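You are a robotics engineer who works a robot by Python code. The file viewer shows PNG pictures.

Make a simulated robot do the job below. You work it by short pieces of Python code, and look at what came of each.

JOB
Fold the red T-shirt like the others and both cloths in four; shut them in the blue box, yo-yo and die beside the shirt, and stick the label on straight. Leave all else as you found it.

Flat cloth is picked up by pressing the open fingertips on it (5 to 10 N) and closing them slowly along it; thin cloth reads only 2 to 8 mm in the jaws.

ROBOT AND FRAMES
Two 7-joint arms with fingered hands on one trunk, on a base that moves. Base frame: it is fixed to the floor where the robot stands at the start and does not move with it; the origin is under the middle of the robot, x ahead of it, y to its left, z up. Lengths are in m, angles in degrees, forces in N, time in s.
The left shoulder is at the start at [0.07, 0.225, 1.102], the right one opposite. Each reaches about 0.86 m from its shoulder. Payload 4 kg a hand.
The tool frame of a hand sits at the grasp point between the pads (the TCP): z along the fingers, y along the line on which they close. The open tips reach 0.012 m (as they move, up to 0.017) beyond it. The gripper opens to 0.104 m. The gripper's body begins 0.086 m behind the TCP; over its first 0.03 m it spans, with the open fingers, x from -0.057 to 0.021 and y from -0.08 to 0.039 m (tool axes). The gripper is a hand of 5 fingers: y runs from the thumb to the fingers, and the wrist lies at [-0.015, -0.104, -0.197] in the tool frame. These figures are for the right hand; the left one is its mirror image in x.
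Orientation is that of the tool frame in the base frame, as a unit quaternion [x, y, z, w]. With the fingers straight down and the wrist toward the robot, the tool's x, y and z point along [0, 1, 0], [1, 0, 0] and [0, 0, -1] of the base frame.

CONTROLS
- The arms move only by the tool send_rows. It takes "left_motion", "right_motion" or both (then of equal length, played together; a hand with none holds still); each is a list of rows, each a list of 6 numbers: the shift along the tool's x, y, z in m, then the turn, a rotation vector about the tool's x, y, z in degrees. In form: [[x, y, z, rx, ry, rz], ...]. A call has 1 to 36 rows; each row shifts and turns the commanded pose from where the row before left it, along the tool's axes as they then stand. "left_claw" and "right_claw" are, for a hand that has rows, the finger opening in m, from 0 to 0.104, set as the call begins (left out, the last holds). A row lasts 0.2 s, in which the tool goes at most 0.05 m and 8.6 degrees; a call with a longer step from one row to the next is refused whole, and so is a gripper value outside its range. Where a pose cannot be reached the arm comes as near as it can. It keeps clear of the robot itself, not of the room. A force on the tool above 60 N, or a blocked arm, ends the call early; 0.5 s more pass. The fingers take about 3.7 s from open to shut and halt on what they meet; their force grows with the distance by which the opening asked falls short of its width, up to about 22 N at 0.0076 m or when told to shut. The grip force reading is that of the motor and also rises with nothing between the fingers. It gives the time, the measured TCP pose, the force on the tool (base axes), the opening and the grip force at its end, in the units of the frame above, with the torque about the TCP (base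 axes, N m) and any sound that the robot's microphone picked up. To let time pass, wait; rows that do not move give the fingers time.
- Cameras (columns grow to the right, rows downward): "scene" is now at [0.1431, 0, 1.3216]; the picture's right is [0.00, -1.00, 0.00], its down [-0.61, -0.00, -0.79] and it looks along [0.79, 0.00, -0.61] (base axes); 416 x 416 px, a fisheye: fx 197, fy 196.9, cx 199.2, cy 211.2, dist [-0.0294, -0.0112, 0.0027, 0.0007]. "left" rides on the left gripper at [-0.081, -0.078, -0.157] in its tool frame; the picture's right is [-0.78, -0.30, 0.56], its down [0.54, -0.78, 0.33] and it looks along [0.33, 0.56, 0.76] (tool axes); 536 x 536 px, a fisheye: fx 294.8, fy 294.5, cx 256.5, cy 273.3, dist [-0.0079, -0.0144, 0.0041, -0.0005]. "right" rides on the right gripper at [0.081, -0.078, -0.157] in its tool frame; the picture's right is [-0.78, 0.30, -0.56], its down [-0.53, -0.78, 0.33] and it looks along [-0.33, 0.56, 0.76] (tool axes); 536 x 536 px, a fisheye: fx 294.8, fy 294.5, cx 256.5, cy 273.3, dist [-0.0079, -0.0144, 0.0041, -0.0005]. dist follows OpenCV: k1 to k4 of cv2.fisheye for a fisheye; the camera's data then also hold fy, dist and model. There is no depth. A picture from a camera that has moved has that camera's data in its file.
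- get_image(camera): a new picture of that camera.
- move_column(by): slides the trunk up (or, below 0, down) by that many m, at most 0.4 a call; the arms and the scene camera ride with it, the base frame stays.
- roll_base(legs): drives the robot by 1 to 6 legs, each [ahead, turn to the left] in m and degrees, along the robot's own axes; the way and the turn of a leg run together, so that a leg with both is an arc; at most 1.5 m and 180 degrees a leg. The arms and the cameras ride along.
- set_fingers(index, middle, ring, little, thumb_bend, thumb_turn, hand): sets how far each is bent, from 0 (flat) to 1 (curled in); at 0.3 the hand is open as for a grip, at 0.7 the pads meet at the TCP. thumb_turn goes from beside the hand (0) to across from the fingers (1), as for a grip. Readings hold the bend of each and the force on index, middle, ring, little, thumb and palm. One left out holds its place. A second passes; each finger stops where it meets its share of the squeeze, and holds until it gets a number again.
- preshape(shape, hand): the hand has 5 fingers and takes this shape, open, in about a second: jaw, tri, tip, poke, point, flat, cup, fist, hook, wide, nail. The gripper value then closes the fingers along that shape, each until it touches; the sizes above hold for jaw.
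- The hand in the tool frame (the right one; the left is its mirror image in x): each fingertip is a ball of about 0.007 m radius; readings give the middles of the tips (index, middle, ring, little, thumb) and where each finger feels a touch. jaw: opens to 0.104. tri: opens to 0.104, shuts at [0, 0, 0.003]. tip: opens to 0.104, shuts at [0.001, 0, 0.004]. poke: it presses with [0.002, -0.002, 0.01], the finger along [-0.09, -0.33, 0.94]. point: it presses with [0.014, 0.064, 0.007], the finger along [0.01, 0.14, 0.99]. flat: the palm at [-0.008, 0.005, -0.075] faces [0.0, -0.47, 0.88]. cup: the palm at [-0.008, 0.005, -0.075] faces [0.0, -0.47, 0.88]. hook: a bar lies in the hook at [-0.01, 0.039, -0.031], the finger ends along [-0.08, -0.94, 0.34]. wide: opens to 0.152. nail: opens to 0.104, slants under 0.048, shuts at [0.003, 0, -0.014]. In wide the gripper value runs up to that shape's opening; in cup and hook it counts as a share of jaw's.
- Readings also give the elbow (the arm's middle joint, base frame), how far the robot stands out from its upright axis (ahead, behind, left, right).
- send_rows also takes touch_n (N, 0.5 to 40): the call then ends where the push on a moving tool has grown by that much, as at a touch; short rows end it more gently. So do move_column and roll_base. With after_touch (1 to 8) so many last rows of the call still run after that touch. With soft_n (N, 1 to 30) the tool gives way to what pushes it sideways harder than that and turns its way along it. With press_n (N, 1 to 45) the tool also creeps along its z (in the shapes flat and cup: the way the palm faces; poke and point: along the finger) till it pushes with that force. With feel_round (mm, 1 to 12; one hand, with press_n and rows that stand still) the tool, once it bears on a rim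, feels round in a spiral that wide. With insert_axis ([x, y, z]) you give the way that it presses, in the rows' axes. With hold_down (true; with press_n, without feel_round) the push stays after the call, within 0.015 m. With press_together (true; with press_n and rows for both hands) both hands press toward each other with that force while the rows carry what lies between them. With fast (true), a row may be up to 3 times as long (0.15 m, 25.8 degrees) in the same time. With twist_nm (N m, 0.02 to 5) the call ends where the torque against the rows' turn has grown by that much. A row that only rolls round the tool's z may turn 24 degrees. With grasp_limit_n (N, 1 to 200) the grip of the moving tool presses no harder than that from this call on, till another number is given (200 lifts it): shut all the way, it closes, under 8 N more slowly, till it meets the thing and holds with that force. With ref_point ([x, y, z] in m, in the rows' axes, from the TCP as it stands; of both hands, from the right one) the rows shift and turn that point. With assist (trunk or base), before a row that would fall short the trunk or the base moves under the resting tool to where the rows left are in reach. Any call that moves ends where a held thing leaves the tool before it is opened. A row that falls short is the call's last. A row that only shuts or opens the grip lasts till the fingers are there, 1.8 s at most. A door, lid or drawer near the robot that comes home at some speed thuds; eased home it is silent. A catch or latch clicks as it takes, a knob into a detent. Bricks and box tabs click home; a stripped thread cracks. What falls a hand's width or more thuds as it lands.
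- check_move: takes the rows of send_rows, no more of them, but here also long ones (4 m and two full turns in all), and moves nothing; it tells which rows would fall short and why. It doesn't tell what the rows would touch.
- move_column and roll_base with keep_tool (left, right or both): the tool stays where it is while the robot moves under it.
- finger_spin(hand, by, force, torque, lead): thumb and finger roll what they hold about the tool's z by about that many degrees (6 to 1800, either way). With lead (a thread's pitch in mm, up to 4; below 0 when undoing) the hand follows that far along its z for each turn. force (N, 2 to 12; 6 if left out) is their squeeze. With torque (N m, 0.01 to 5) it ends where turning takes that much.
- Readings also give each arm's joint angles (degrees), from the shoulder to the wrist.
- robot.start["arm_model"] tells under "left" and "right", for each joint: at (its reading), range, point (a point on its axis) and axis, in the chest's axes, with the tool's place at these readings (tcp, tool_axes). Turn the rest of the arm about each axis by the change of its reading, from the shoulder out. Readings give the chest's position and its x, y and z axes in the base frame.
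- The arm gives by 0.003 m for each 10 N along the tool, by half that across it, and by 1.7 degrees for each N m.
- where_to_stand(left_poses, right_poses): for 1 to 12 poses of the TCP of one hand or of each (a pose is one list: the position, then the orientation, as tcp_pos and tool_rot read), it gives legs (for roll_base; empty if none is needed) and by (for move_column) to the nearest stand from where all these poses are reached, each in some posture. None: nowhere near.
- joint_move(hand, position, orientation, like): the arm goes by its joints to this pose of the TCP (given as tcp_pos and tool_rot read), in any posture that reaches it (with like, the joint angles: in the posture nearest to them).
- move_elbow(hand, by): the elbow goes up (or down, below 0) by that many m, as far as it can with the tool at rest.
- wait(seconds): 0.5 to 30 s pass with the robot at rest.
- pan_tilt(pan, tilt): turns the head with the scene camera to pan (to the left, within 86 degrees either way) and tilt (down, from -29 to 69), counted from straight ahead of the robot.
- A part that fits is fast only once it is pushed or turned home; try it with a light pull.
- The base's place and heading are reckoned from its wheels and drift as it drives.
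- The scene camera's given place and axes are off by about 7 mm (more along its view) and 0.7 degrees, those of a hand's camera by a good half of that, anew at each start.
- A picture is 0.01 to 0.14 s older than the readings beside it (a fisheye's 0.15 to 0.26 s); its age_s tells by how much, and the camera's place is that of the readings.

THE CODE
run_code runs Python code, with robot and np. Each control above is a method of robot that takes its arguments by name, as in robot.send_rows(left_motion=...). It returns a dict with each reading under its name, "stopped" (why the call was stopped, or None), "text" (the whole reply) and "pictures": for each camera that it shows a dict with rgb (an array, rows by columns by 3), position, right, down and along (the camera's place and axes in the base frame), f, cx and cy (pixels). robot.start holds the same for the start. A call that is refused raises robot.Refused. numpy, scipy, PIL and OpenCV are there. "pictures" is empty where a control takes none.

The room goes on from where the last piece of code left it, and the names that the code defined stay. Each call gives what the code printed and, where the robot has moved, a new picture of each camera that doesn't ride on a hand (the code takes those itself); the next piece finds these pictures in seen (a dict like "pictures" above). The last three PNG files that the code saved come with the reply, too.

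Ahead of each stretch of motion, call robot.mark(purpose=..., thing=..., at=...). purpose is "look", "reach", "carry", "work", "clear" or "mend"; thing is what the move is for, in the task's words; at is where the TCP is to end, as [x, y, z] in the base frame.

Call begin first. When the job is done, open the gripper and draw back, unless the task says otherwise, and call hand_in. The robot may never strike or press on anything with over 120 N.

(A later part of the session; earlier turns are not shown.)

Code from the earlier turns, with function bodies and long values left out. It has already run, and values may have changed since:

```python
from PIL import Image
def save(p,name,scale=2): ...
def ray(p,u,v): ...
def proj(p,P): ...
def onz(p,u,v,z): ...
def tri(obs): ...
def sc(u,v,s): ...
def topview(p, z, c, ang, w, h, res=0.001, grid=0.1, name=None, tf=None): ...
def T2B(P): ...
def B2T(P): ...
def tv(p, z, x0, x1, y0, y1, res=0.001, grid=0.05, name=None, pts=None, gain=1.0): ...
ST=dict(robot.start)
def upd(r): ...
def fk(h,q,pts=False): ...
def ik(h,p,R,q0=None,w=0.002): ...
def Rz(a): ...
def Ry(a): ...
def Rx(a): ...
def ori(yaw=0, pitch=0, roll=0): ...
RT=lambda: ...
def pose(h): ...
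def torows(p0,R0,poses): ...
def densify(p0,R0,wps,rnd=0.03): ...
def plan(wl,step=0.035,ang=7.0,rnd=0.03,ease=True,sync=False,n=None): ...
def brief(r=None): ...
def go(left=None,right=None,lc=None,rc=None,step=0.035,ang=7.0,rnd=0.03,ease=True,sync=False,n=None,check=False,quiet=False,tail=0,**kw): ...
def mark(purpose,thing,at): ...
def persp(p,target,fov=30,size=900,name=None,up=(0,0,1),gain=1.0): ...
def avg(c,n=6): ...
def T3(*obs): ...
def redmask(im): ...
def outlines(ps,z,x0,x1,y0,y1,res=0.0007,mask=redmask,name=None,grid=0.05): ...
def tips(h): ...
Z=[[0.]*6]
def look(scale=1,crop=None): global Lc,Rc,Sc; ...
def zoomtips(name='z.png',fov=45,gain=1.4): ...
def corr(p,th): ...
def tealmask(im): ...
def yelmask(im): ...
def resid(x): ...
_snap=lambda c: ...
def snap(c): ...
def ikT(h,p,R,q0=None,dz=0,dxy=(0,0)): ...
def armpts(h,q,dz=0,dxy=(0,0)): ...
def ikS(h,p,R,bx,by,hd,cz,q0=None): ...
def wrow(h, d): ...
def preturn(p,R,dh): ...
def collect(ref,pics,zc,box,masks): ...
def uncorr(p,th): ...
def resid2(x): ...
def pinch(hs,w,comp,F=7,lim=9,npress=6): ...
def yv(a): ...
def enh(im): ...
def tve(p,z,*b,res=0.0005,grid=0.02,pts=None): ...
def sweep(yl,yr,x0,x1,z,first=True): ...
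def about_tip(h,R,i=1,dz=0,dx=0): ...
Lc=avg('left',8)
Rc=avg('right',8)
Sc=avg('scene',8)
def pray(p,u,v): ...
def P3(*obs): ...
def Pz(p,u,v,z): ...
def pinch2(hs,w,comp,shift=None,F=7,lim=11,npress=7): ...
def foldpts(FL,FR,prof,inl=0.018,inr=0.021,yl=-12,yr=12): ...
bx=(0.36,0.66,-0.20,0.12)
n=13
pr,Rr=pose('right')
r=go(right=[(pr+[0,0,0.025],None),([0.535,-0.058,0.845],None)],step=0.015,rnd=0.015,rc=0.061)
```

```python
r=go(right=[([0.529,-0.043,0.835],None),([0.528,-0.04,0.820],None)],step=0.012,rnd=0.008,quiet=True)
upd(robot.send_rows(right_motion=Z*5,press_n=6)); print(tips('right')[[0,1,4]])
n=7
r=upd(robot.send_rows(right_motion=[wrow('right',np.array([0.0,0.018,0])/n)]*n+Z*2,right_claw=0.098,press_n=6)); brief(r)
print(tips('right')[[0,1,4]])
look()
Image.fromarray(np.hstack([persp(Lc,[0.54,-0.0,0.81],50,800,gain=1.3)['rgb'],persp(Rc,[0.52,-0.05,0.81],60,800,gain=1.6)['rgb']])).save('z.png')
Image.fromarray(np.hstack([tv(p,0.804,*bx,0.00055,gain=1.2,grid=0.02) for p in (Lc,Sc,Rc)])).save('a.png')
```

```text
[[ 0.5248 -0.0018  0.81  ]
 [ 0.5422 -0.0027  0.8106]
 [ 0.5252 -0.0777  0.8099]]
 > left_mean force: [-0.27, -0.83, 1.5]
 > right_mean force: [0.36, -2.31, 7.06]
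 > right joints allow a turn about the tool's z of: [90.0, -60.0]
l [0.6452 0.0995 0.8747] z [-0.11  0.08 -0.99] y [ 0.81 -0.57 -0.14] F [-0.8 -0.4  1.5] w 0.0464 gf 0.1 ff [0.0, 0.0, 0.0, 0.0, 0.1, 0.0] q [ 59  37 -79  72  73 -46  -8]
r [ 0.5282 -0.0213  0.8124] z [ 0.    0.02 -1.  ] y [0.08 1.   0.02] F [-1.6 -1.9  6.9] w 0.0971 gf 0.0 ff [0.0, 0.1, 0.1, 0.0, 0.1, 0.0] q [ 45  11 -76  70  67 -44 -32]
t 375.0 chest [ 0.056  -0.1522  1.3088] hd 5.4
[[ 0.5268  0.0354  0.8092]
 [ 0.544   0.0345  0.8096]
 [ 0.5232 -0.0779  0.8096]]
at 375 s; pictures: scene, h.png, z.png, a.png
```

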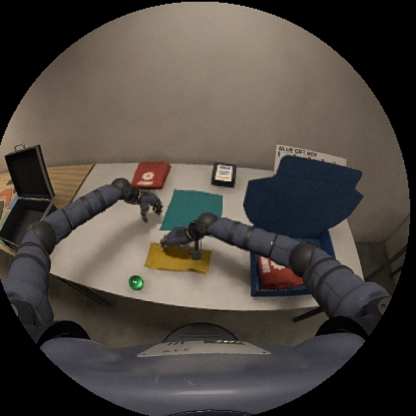

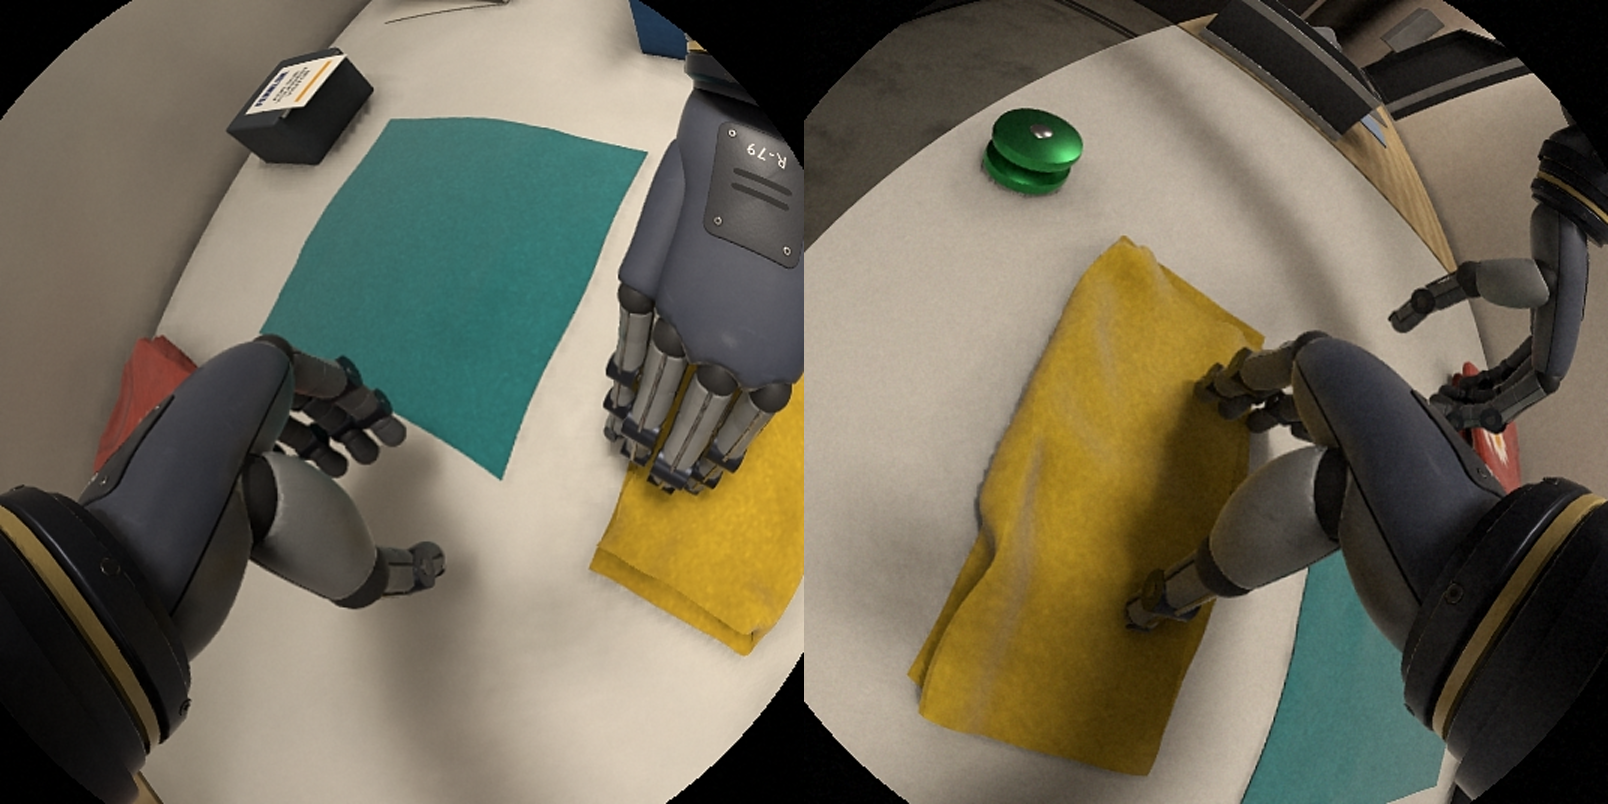

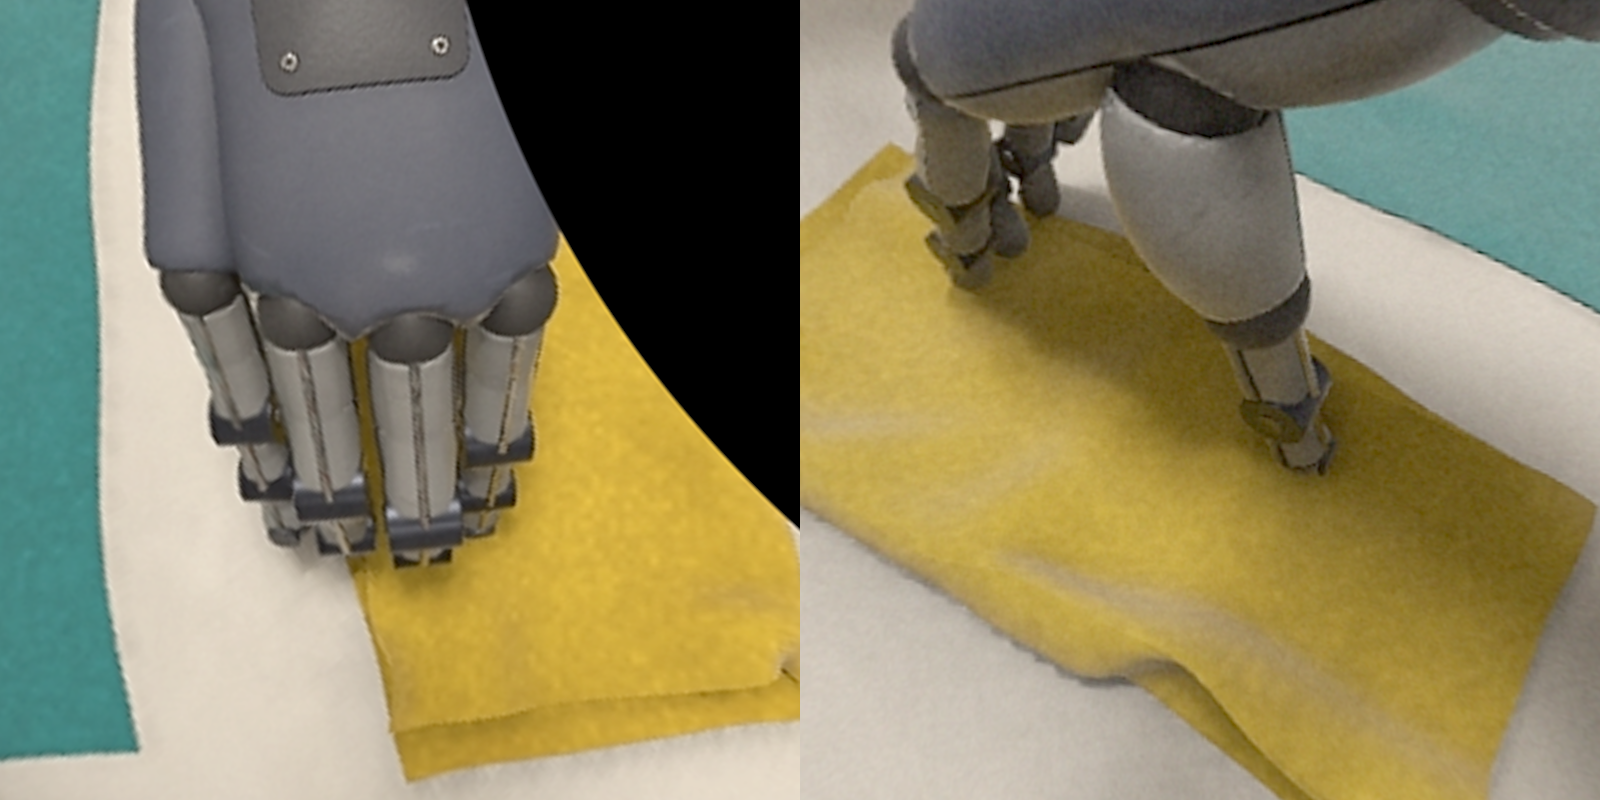

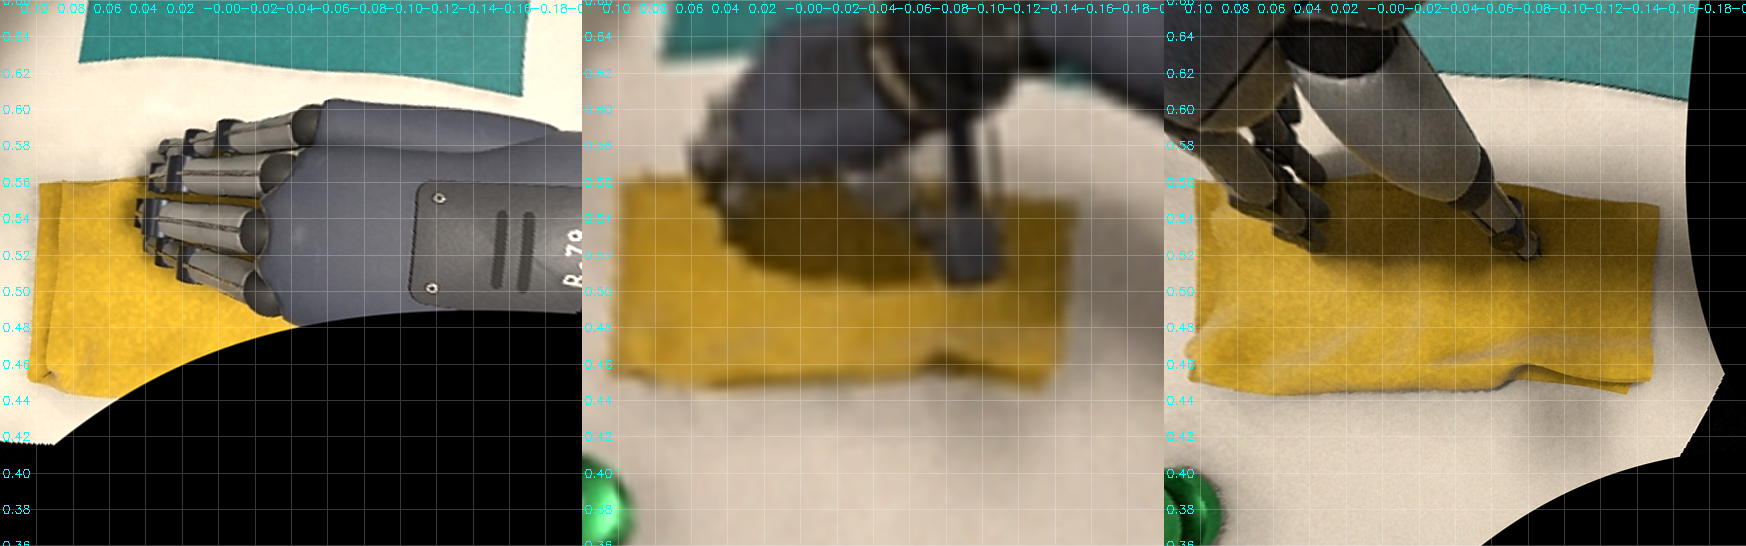

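```python
pr,Rr=pose('right')
Rp=ori(88,1.8)
mark('reach','yellow cloth: end of the strip',[0.496,-0.124,0.813])
r=go(right=[(pr+[0,0,0.03],None),([0.50,-0.11,0.845],Rp),([0.496,-0.124,0.826],Rp)],step=0.018,rnd=0.015,rc=0.056)
print(tips('right')[[0,1,4]])
look(); 
bx2=(0.42,0.58,-0.20,-0.04)
Image.fromarray(np.hstack([tve(Rc,0.803,*bx2,res=0.00025,pts=tips('right')[[0,1,4]]),persp(Rc,[0.50,-0.13,0.81],50,640,gain=1.6)['rgb'][:640]])).save('a.png')
```

```text
> right joints allow a turn about the tool's z of: [130.0, -150.0]
l [0.6456 0.0997 0.8745] z [-0.12  0.08 -0.99] y [ 0.81 -0.57 -0.14] F [-0.1  0.5  2.1] w 0.0464 gf 0.0 ff [0.0, 0.1, 0.0, 0.1, 0.1, 0.0] q [ 59  38 -79  72  73 -46  -8]
r [ 0.4951 -0.1246  0.8235] z [-0.    0.03 -1.  ] y [0.04 1.   0.03] F [-0.2  0.2  0.7] w 0.056 gf 0.1 ff [0.0, 0.1, 0.0, 0.0, 0.1, 0.0] q [ 40  30 -74  90  70 -45 -35]
t 377.4 chest [ 0.0565 -0.152   1.3088] hd 5.4
[[ 0.4907 -0.0889  0.8207]
 [ 0.5073 -0.0893  0.8202]
 [ 0.4932 -0.1604  0.8189]]
at 377 s; pictures: scene, h.png, a.png
```

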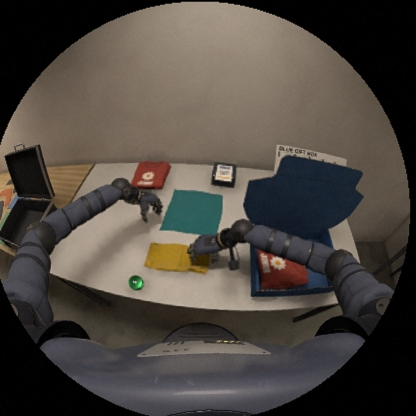

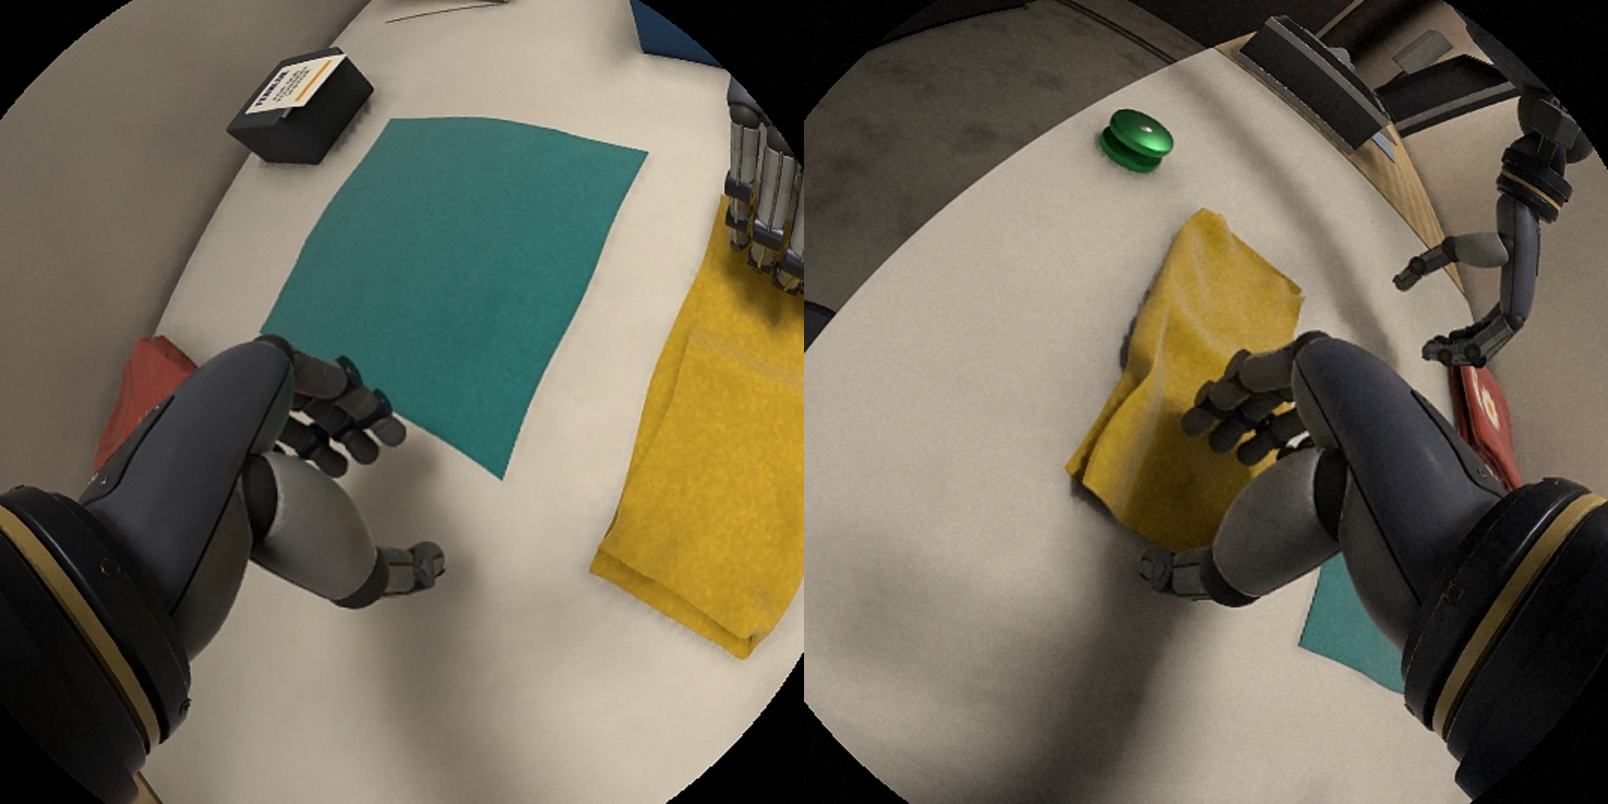

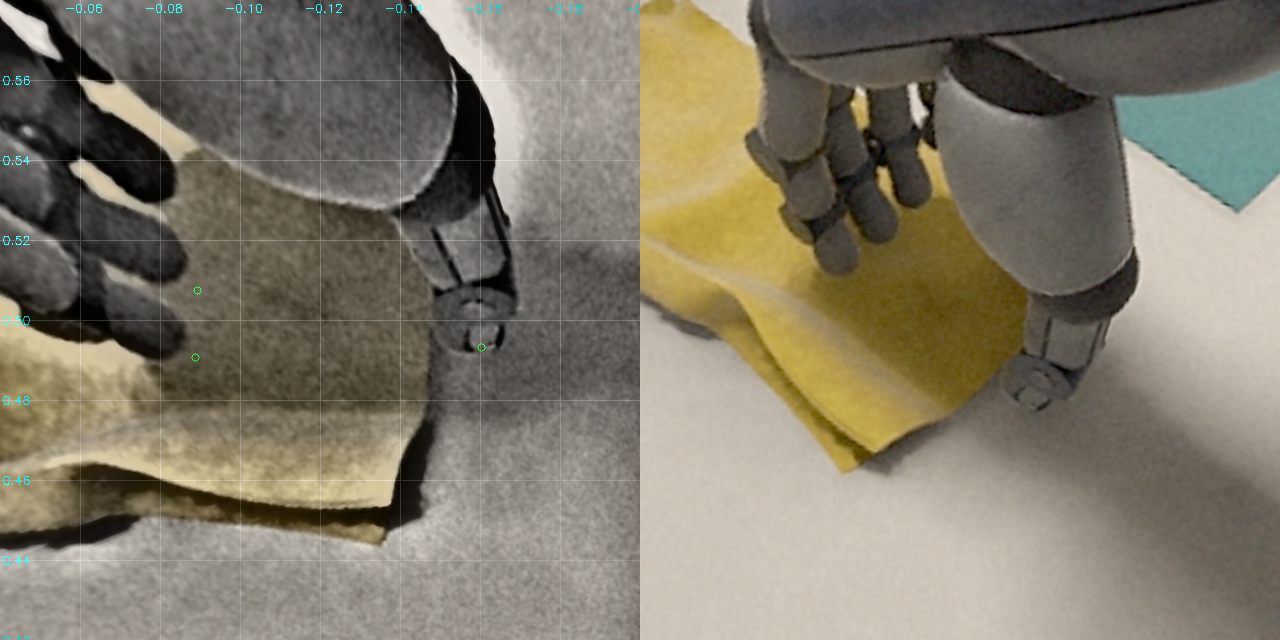

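```python
pinch2(['right'],0.056,{'right':[0.001,0.023,0]},shift={'right':[0.001,0.004,-0.005]},F=8,lim=12,npress=7)
look(); zoomtips()
Image.fromarray(np.hstack([tv(p,0.804,*bx,0.00055,gain=1.2,grid=0.02) for p in (Lc,Sc,Rc)])).save('a.png')
```

```text
right pressed [ 0.4969 -0.1188  0.8125] [-0.3, 0.4, 7.2] [[0.4925, -0.0831, 0.8095], [0.5091, -0.0836, 0.809], [0.4951, -0.1547, 0.8081]]
 > left_mean force: [0.02, 0.38, 1.4]
 > right_mean force: [0.28, -1.07, 7.73]
 > right_touch: [-, -, -, -, [0.0035, -0.0239, 0.0117]]
 > right joints allow a turn about the tool's z of: [120.0, -150.0]
l [0.6452 0.0996 0.8749] z [-0.11  0.08 -0.99] y [ 0.81 -0.57 -0.14] F [0.2 0.4 1.1] w 0.0464 gf 0.0 ff [0.0, 0.0, 0.1, 0.0, 0.1, 0.0] q [ 59  38 -79  72  73 -46  -8]
r [ 0.4972 -0.0963  0.8121] z [ 0.    0.03 -1.  ] y [0.04 1.   0.03] F [-0.1 -1.   7.6] w 0.0012 gf 12.1 ff [0.0, 0.0, 0.1, 0.0, 1.1, 0.1] q [ 41  25 -74  85  68 -45 -35]
t 382.1 chest [ 0.0558 -0.1521  1.3088] hd 5.4
right [[0.0056, -0.0041, 0.0015], [-0.0114, -0.0017, 0.0032], [0.0007, -0.0215, 0.0029]]
at 382 s; pictures: scene, h.png, z.png, a.png
```

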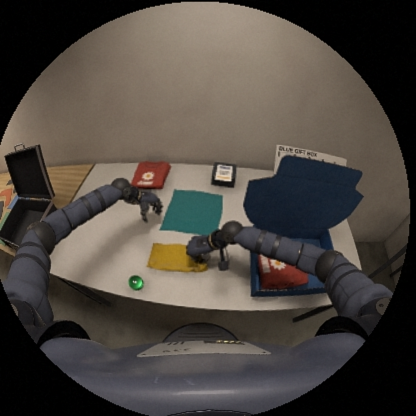

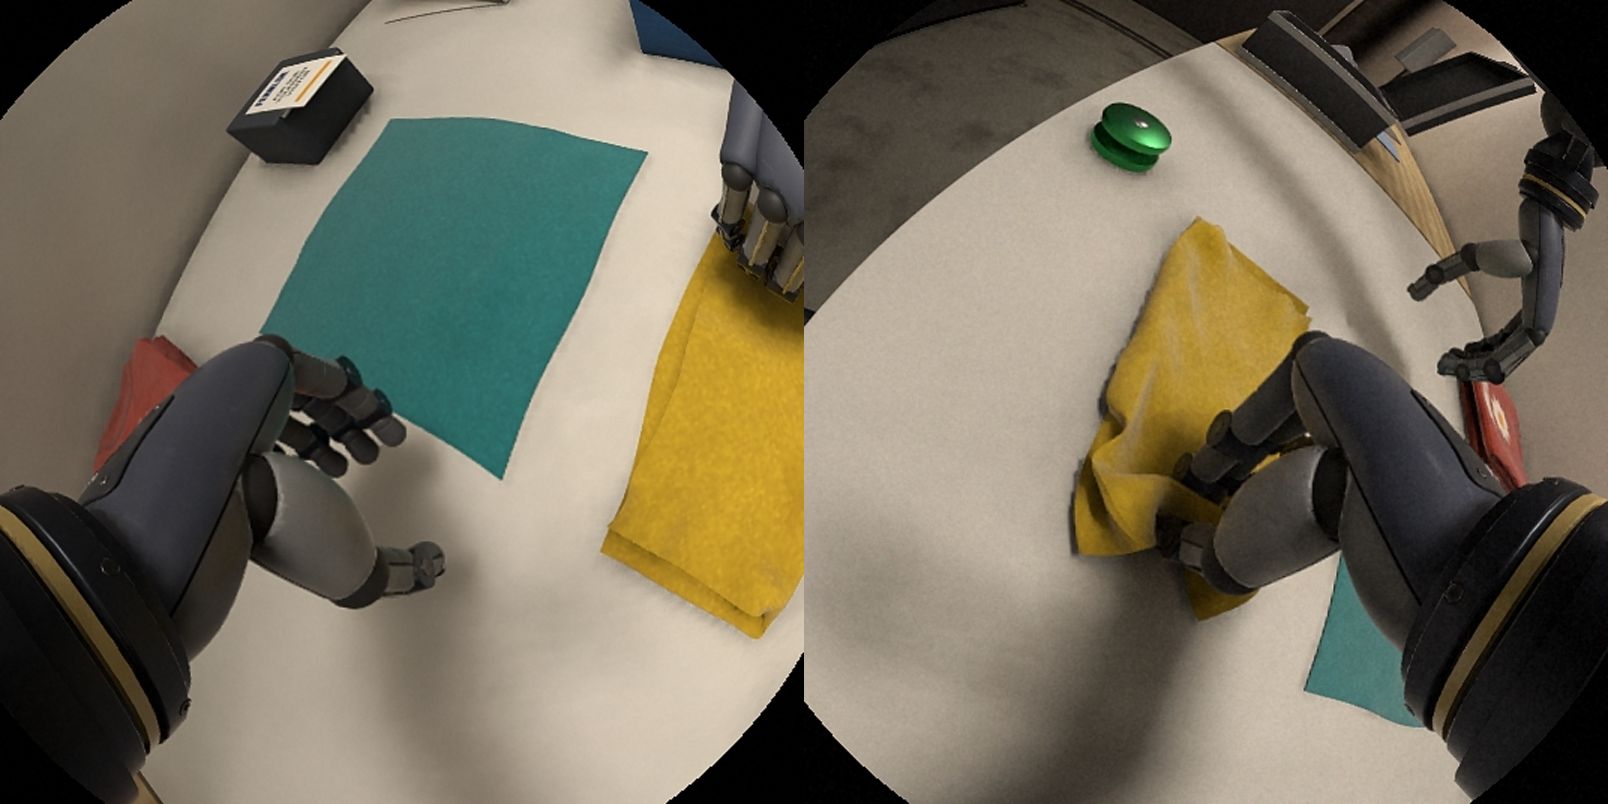

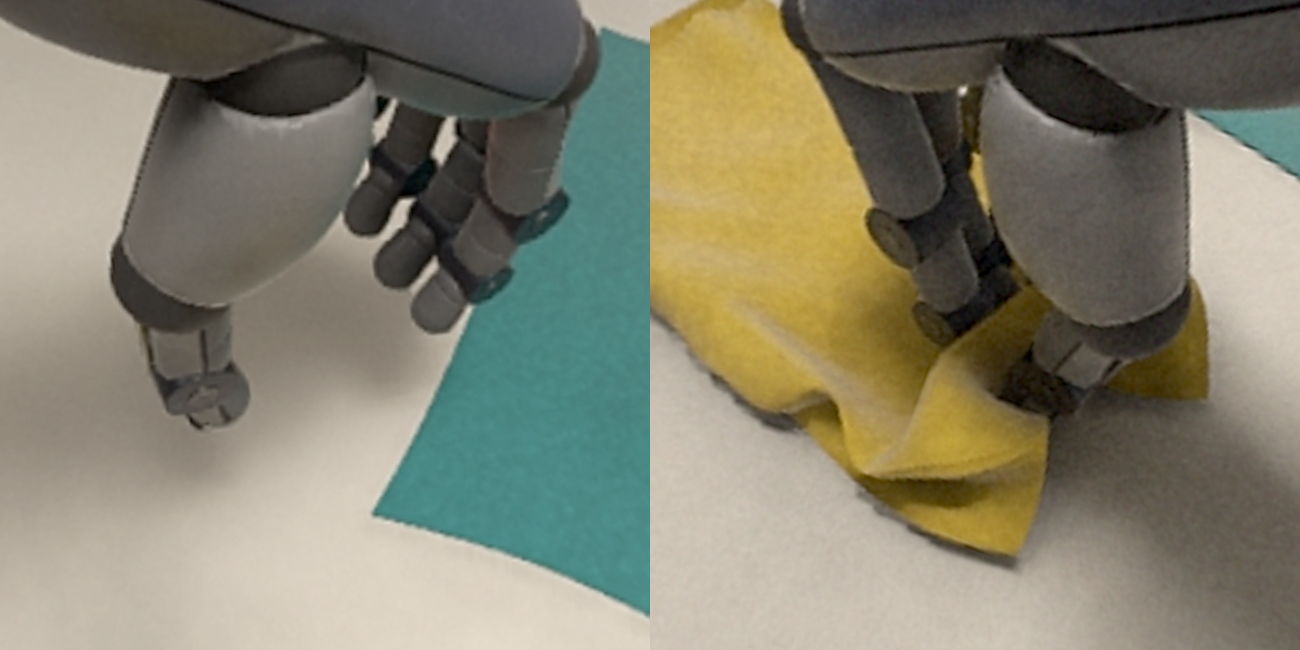

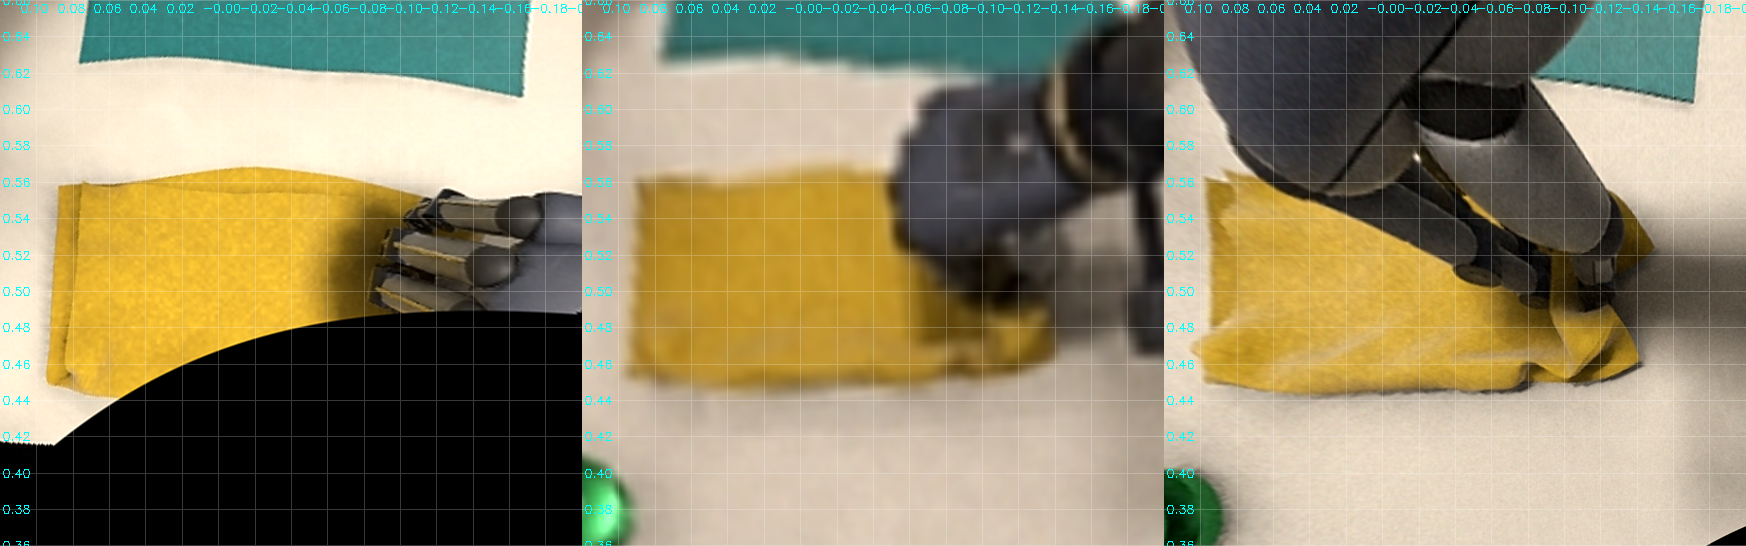

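```python
pr,Rr=pose('right')
mark('carry','yellow cloth',[0.475,-0.43,1.08])
r=go(right=[(pr+[0,0.004,0.03],None),(pr+[-0.002,0.012,0.085],None)],step=0.015)
look()
Image.fromarray(np.hstack([persp(Lc,[0.52,-0.05,0.84],50,800,gain=1.3)['rgb'],persp(Rc,[0.50,-0.07,0.85],60,800,gain=1.6)['rgb']])).save('z.png')
print(ST['right_fingertips'])
```

```text
> right joints allow a turn about the tool's z of: [120.0, -160.0]
l [0.6456 0.0999 0.8745] z [-0.12  0.08 -0.99] y [ 0.81 -0.57 -0.14] F [-0.3  0.1  0.5] w 0.0464 gf 0.0 ff [0.1, 0.1, 0.0, 0.1, 0.0, 0.0] q [ 59  38 -79  72  73 -46  -8]
r [ 0.495  -0.0845  0.8938] z [-0.    0.03 -1.  ] y [0.04 1.   0.03] F [ 0.1  0.2 -1. ] w 0.0 gf 12.2 ff [0.0, 0.1, 0.1, 0.1, 0.0, 0.0] q [ 46  27 -72  97  66 -53 -24]
t 384.1 chest [ 0.0565 -0.1518  1.3088] hd 5.4
[[0.0056, -0.0041, 0.0015], [-0.0114, -0.0017, 0.0032], [-0.0281, 0.0, 0.0], [-0.0431, 0.001, -0.0122], [0.0008, -0.0194, 0.0023]]
at 384 s; pictures: scene, h.png, z.png
```

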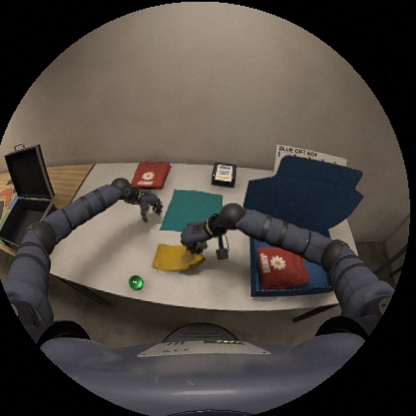

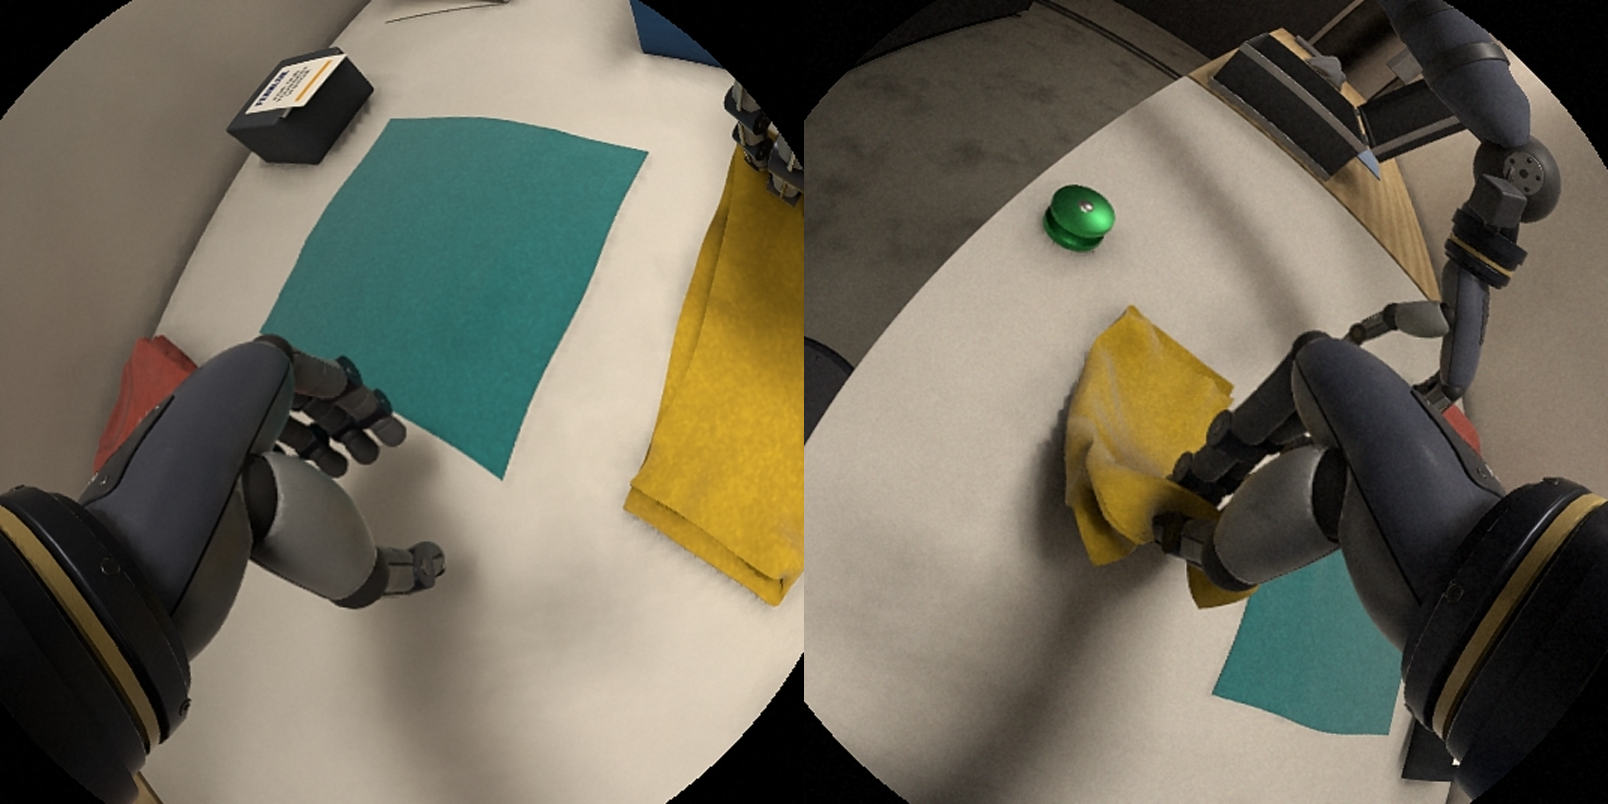

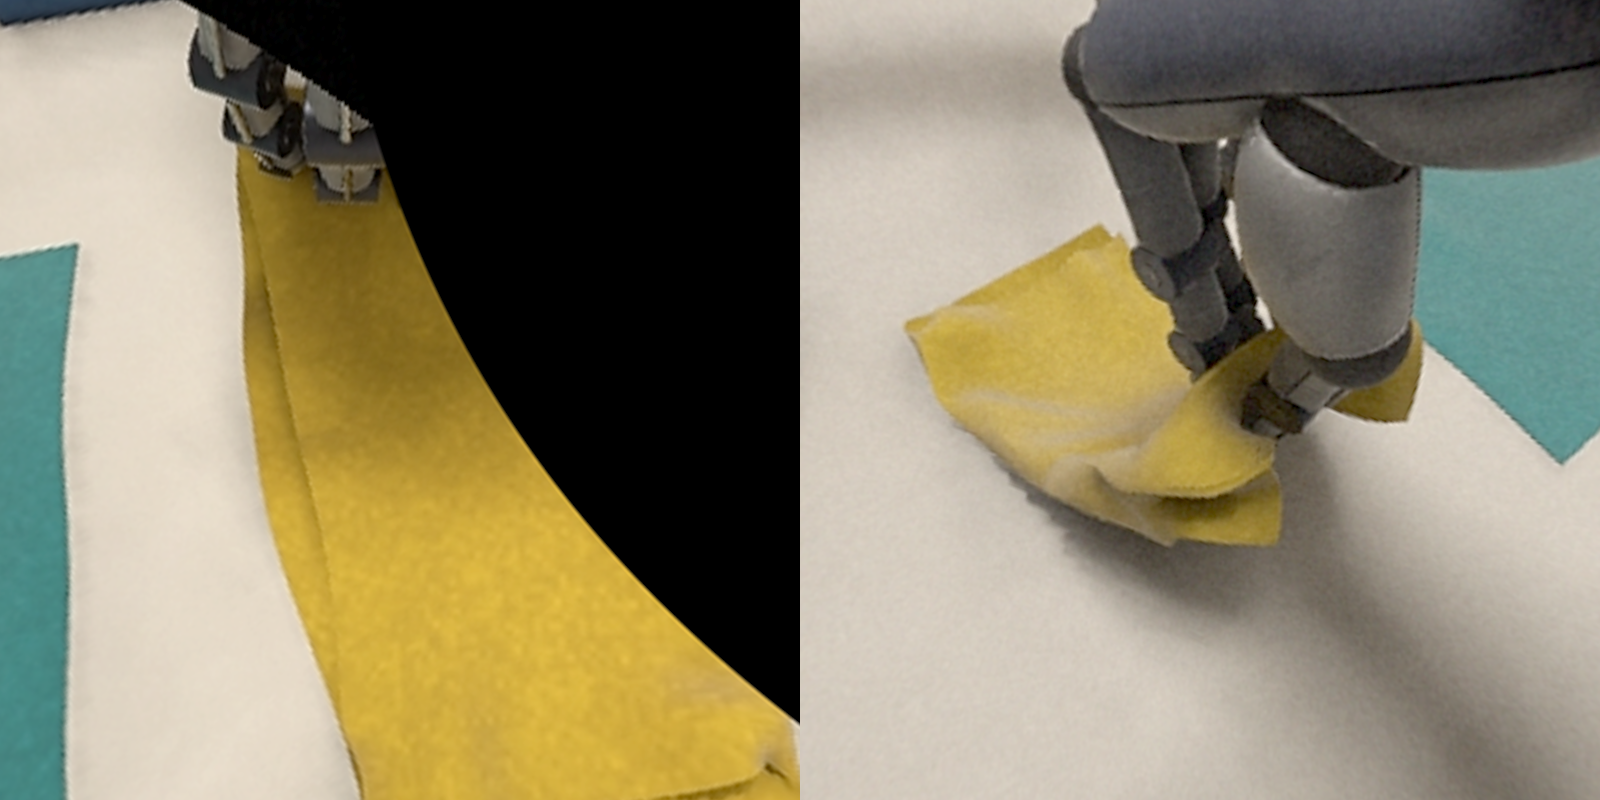

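```python
W=[([0.49,-0.065,0.99],ori(88,2)),([0.48,-0.13,1.10],ori(88,5)),([0.47,-0.40,1.10],ori(88,10))]
r=go(right=W,check=True)
if 'every row' in r['text']:
    r=go(right=W,step=0.02,rnd=0.06,tail=2)
    look()
    c=pose('right')[0]+[0,0,-0.11]
    Image.fromarray(np.hstack([persp(Rc,c,55,800,gain=1.6)['rgb'],persp(Sc,c,38,800,gain=1.5)['rgb']])).save('z.png')
```

```text
16 rows: every row is in reach
right fingertips at the last pose, as now bent (base frame): [[0.615, 0.033, 1.097], [0.626, 0.045, 1.096], [0.638, 0.058, 1.099], [0.649, 0.067, 1.111], [0.628, 0.025, 1.094]]
 > left_mean force: [0.34, -0.49, 0.71]
 > right_mean force: [-0.9, 0.33, 0.27]
 > right joints allow a turn about the tool's z of: [50.0, -150.0]
l [0.6457 0.0997 0.8744] z [-0.12  0.08 -0.99] y [ 0.81 -0.57 -0.14] F [-0.1 -0.7  0.7] w 0.0464 gf 0.1 ff [0.0, 0.1, 0.0, 0.0, 0.0, 0.1] q [ 59  37 -79  72  73 -46  -8]
r [ 0.4715 -0.4007  1.0997] z [ 0.    0.17 -0.99] y [0.04 0.99 0.17] F [-0.1  1.1  0.3] w 0.0 gf 11.8 ff [0.1, 0.0, 0.0, 0.0, 0.0, 0.0] q [ 36  86 -39 116 127 -64 -65]
t 390.1 chest [ 0.0567 -0.1519  1.3096] hd 5.4
at 391 s; pictures: scene, h.png, z.png
```

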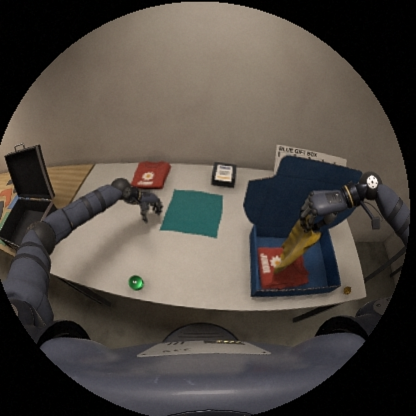

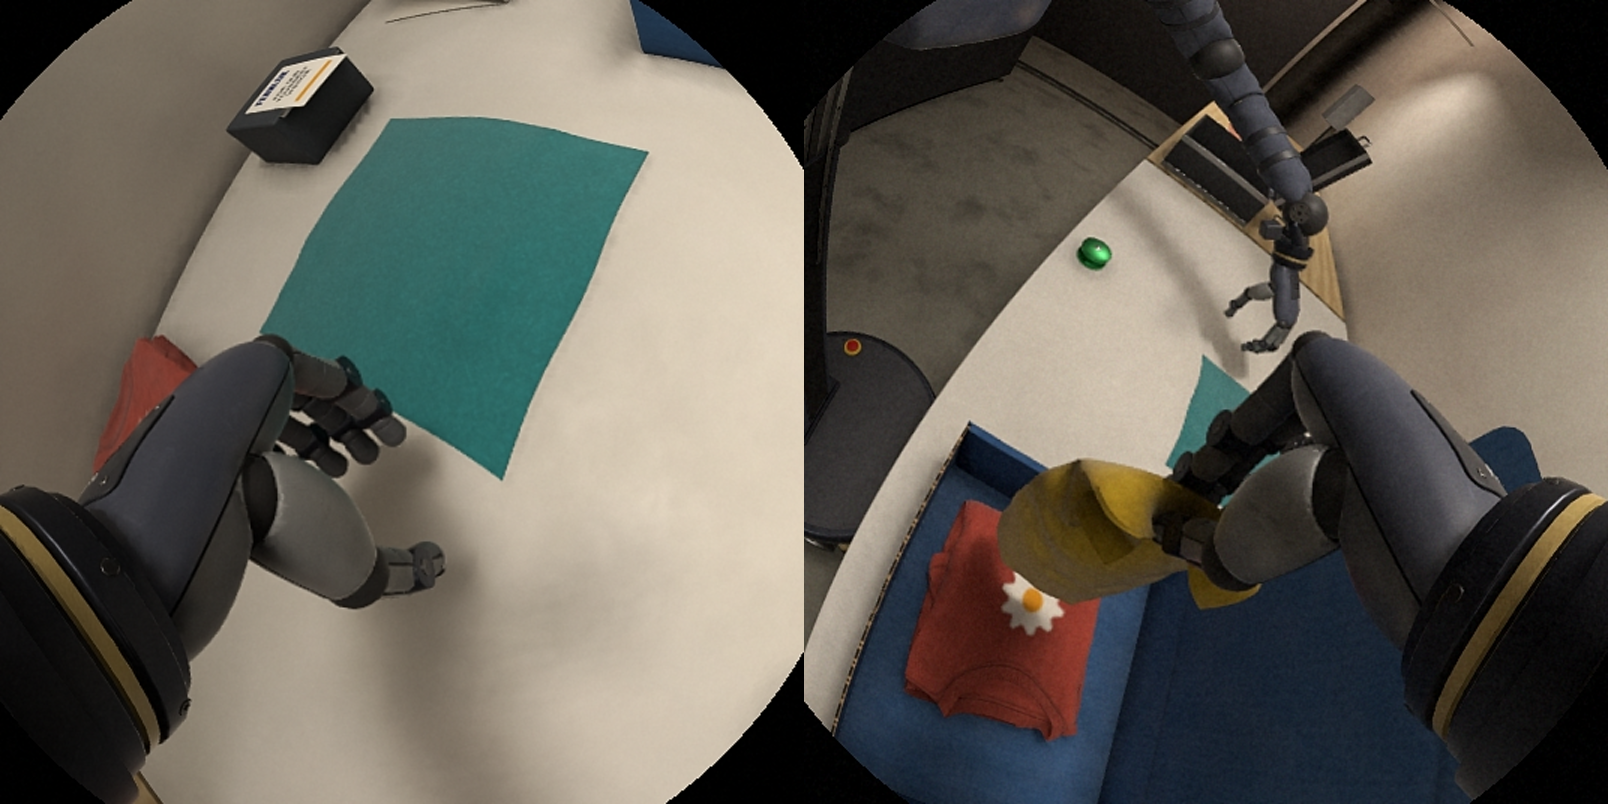

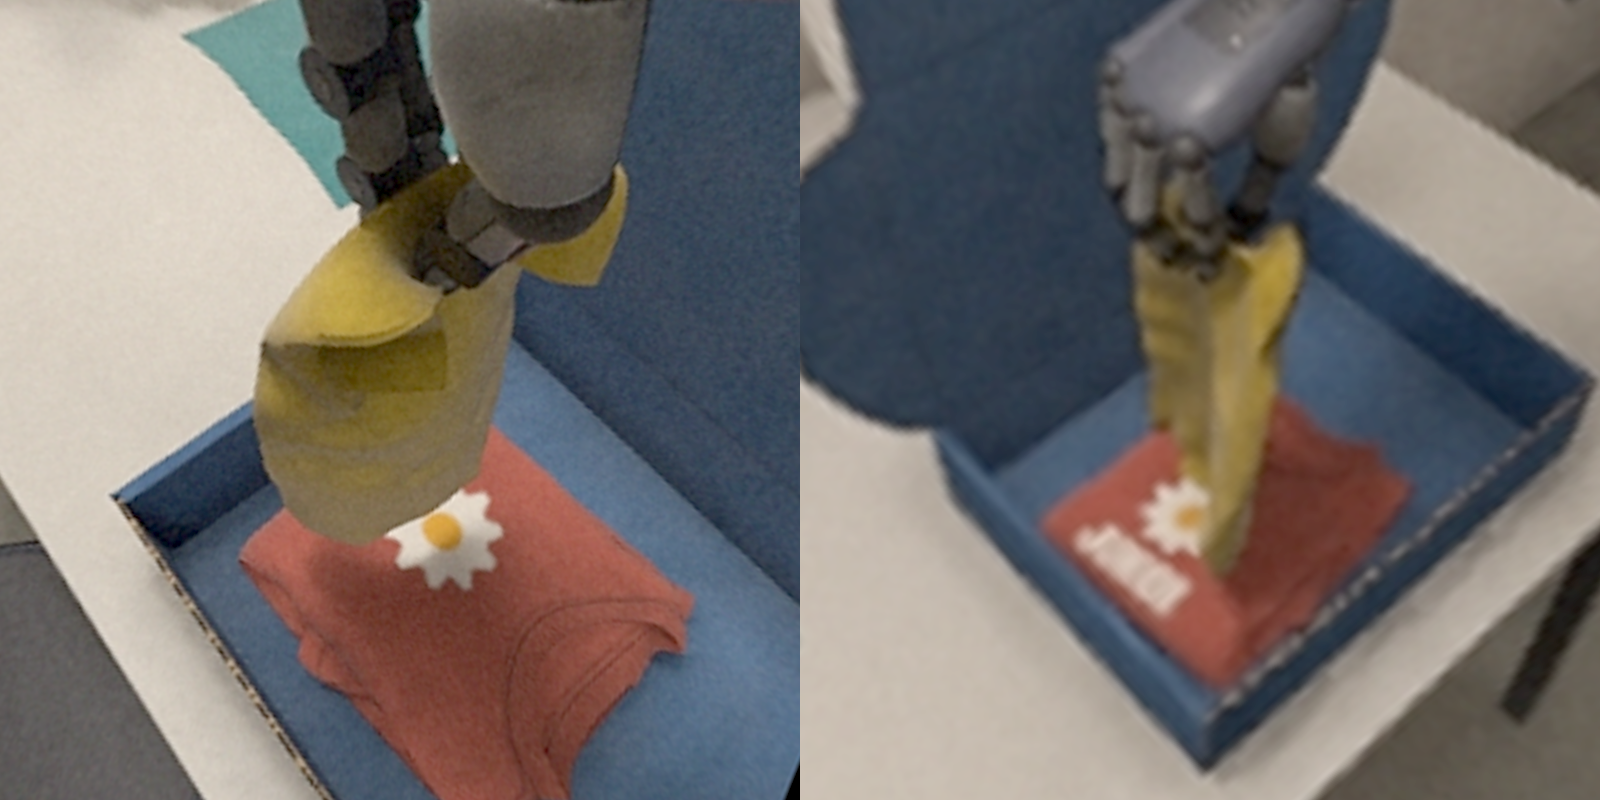

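```python
W=[([0.472,-0.402,1.03],ori(88,10)),([0.472,-0.47,0.975],ori(88,10)),([0.472,-0.552,0.922],ori(88,6))]
r=go(right=W,check=True)
if 'every row' in r['text']:
    mark('work','yellow cloth: second fold, on the shirt',[0.472,-0.465,0.865])
    r=go(right=W,step=0.014,rnd=0.02)
    look()
    bb=(0.35,0.63,-0.62,-0.30)
    Image.fromarray(np.hstack([tv(p,0.832,*bb,0.0005,gain=1.6,grid=0.02) for p in (Sc,Rc)])).save('a.png')
    c=[0.475,-0.49,0.85]
    Image.fromarray(np.hstack([persp(Rc,c,55,800,gain=1.6)['rgb'],persp(Sc,c,28,800,gain=1.5)['rgb']])).save('z.png')
```

```text
10 rows: every row is in reach
right fingertips at the last pose, as now bent (base frame): [[0.721, -0.073, 0.919], [0.732, -0.062, 0.918], [0.744, -0.049, 0.921], [0.755, -0.04, 0.933], [0.735, -0.083, 0.917]]
 > right joints allow a turn about the tool's z of: [100.0, -110.0]
l [0.6456 0.0997 0.8744] z [-0.12  0.08 -0.99] y [ 0.81 -0.57 -0.14] F [-0.1 -0.6  0.7] w 0.0464 gf 0.1 ff [0.0, 0.0, 0.0, 0.1, 0.1, 0.0] q [ 59  37 -79  72  73 -46  -8]
r [ 0.4721 -0.5512  0.9207] z [ 0.    0.11 -0.99] y [0.03 0.99 0.11] F [-0.8  0.3  1.1] w 0.0 gf 11.9 ff [0.0, 0.0, 0.0, 0.0, 0.0, 0.0] q [  23   82  -52   85  134  -63 -106]
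t 396.3 chest [ 0.0567 -0.1521  1.3095] hd 5.4
at 396 s; pictures: scene, h.png, a.png, z.png
```

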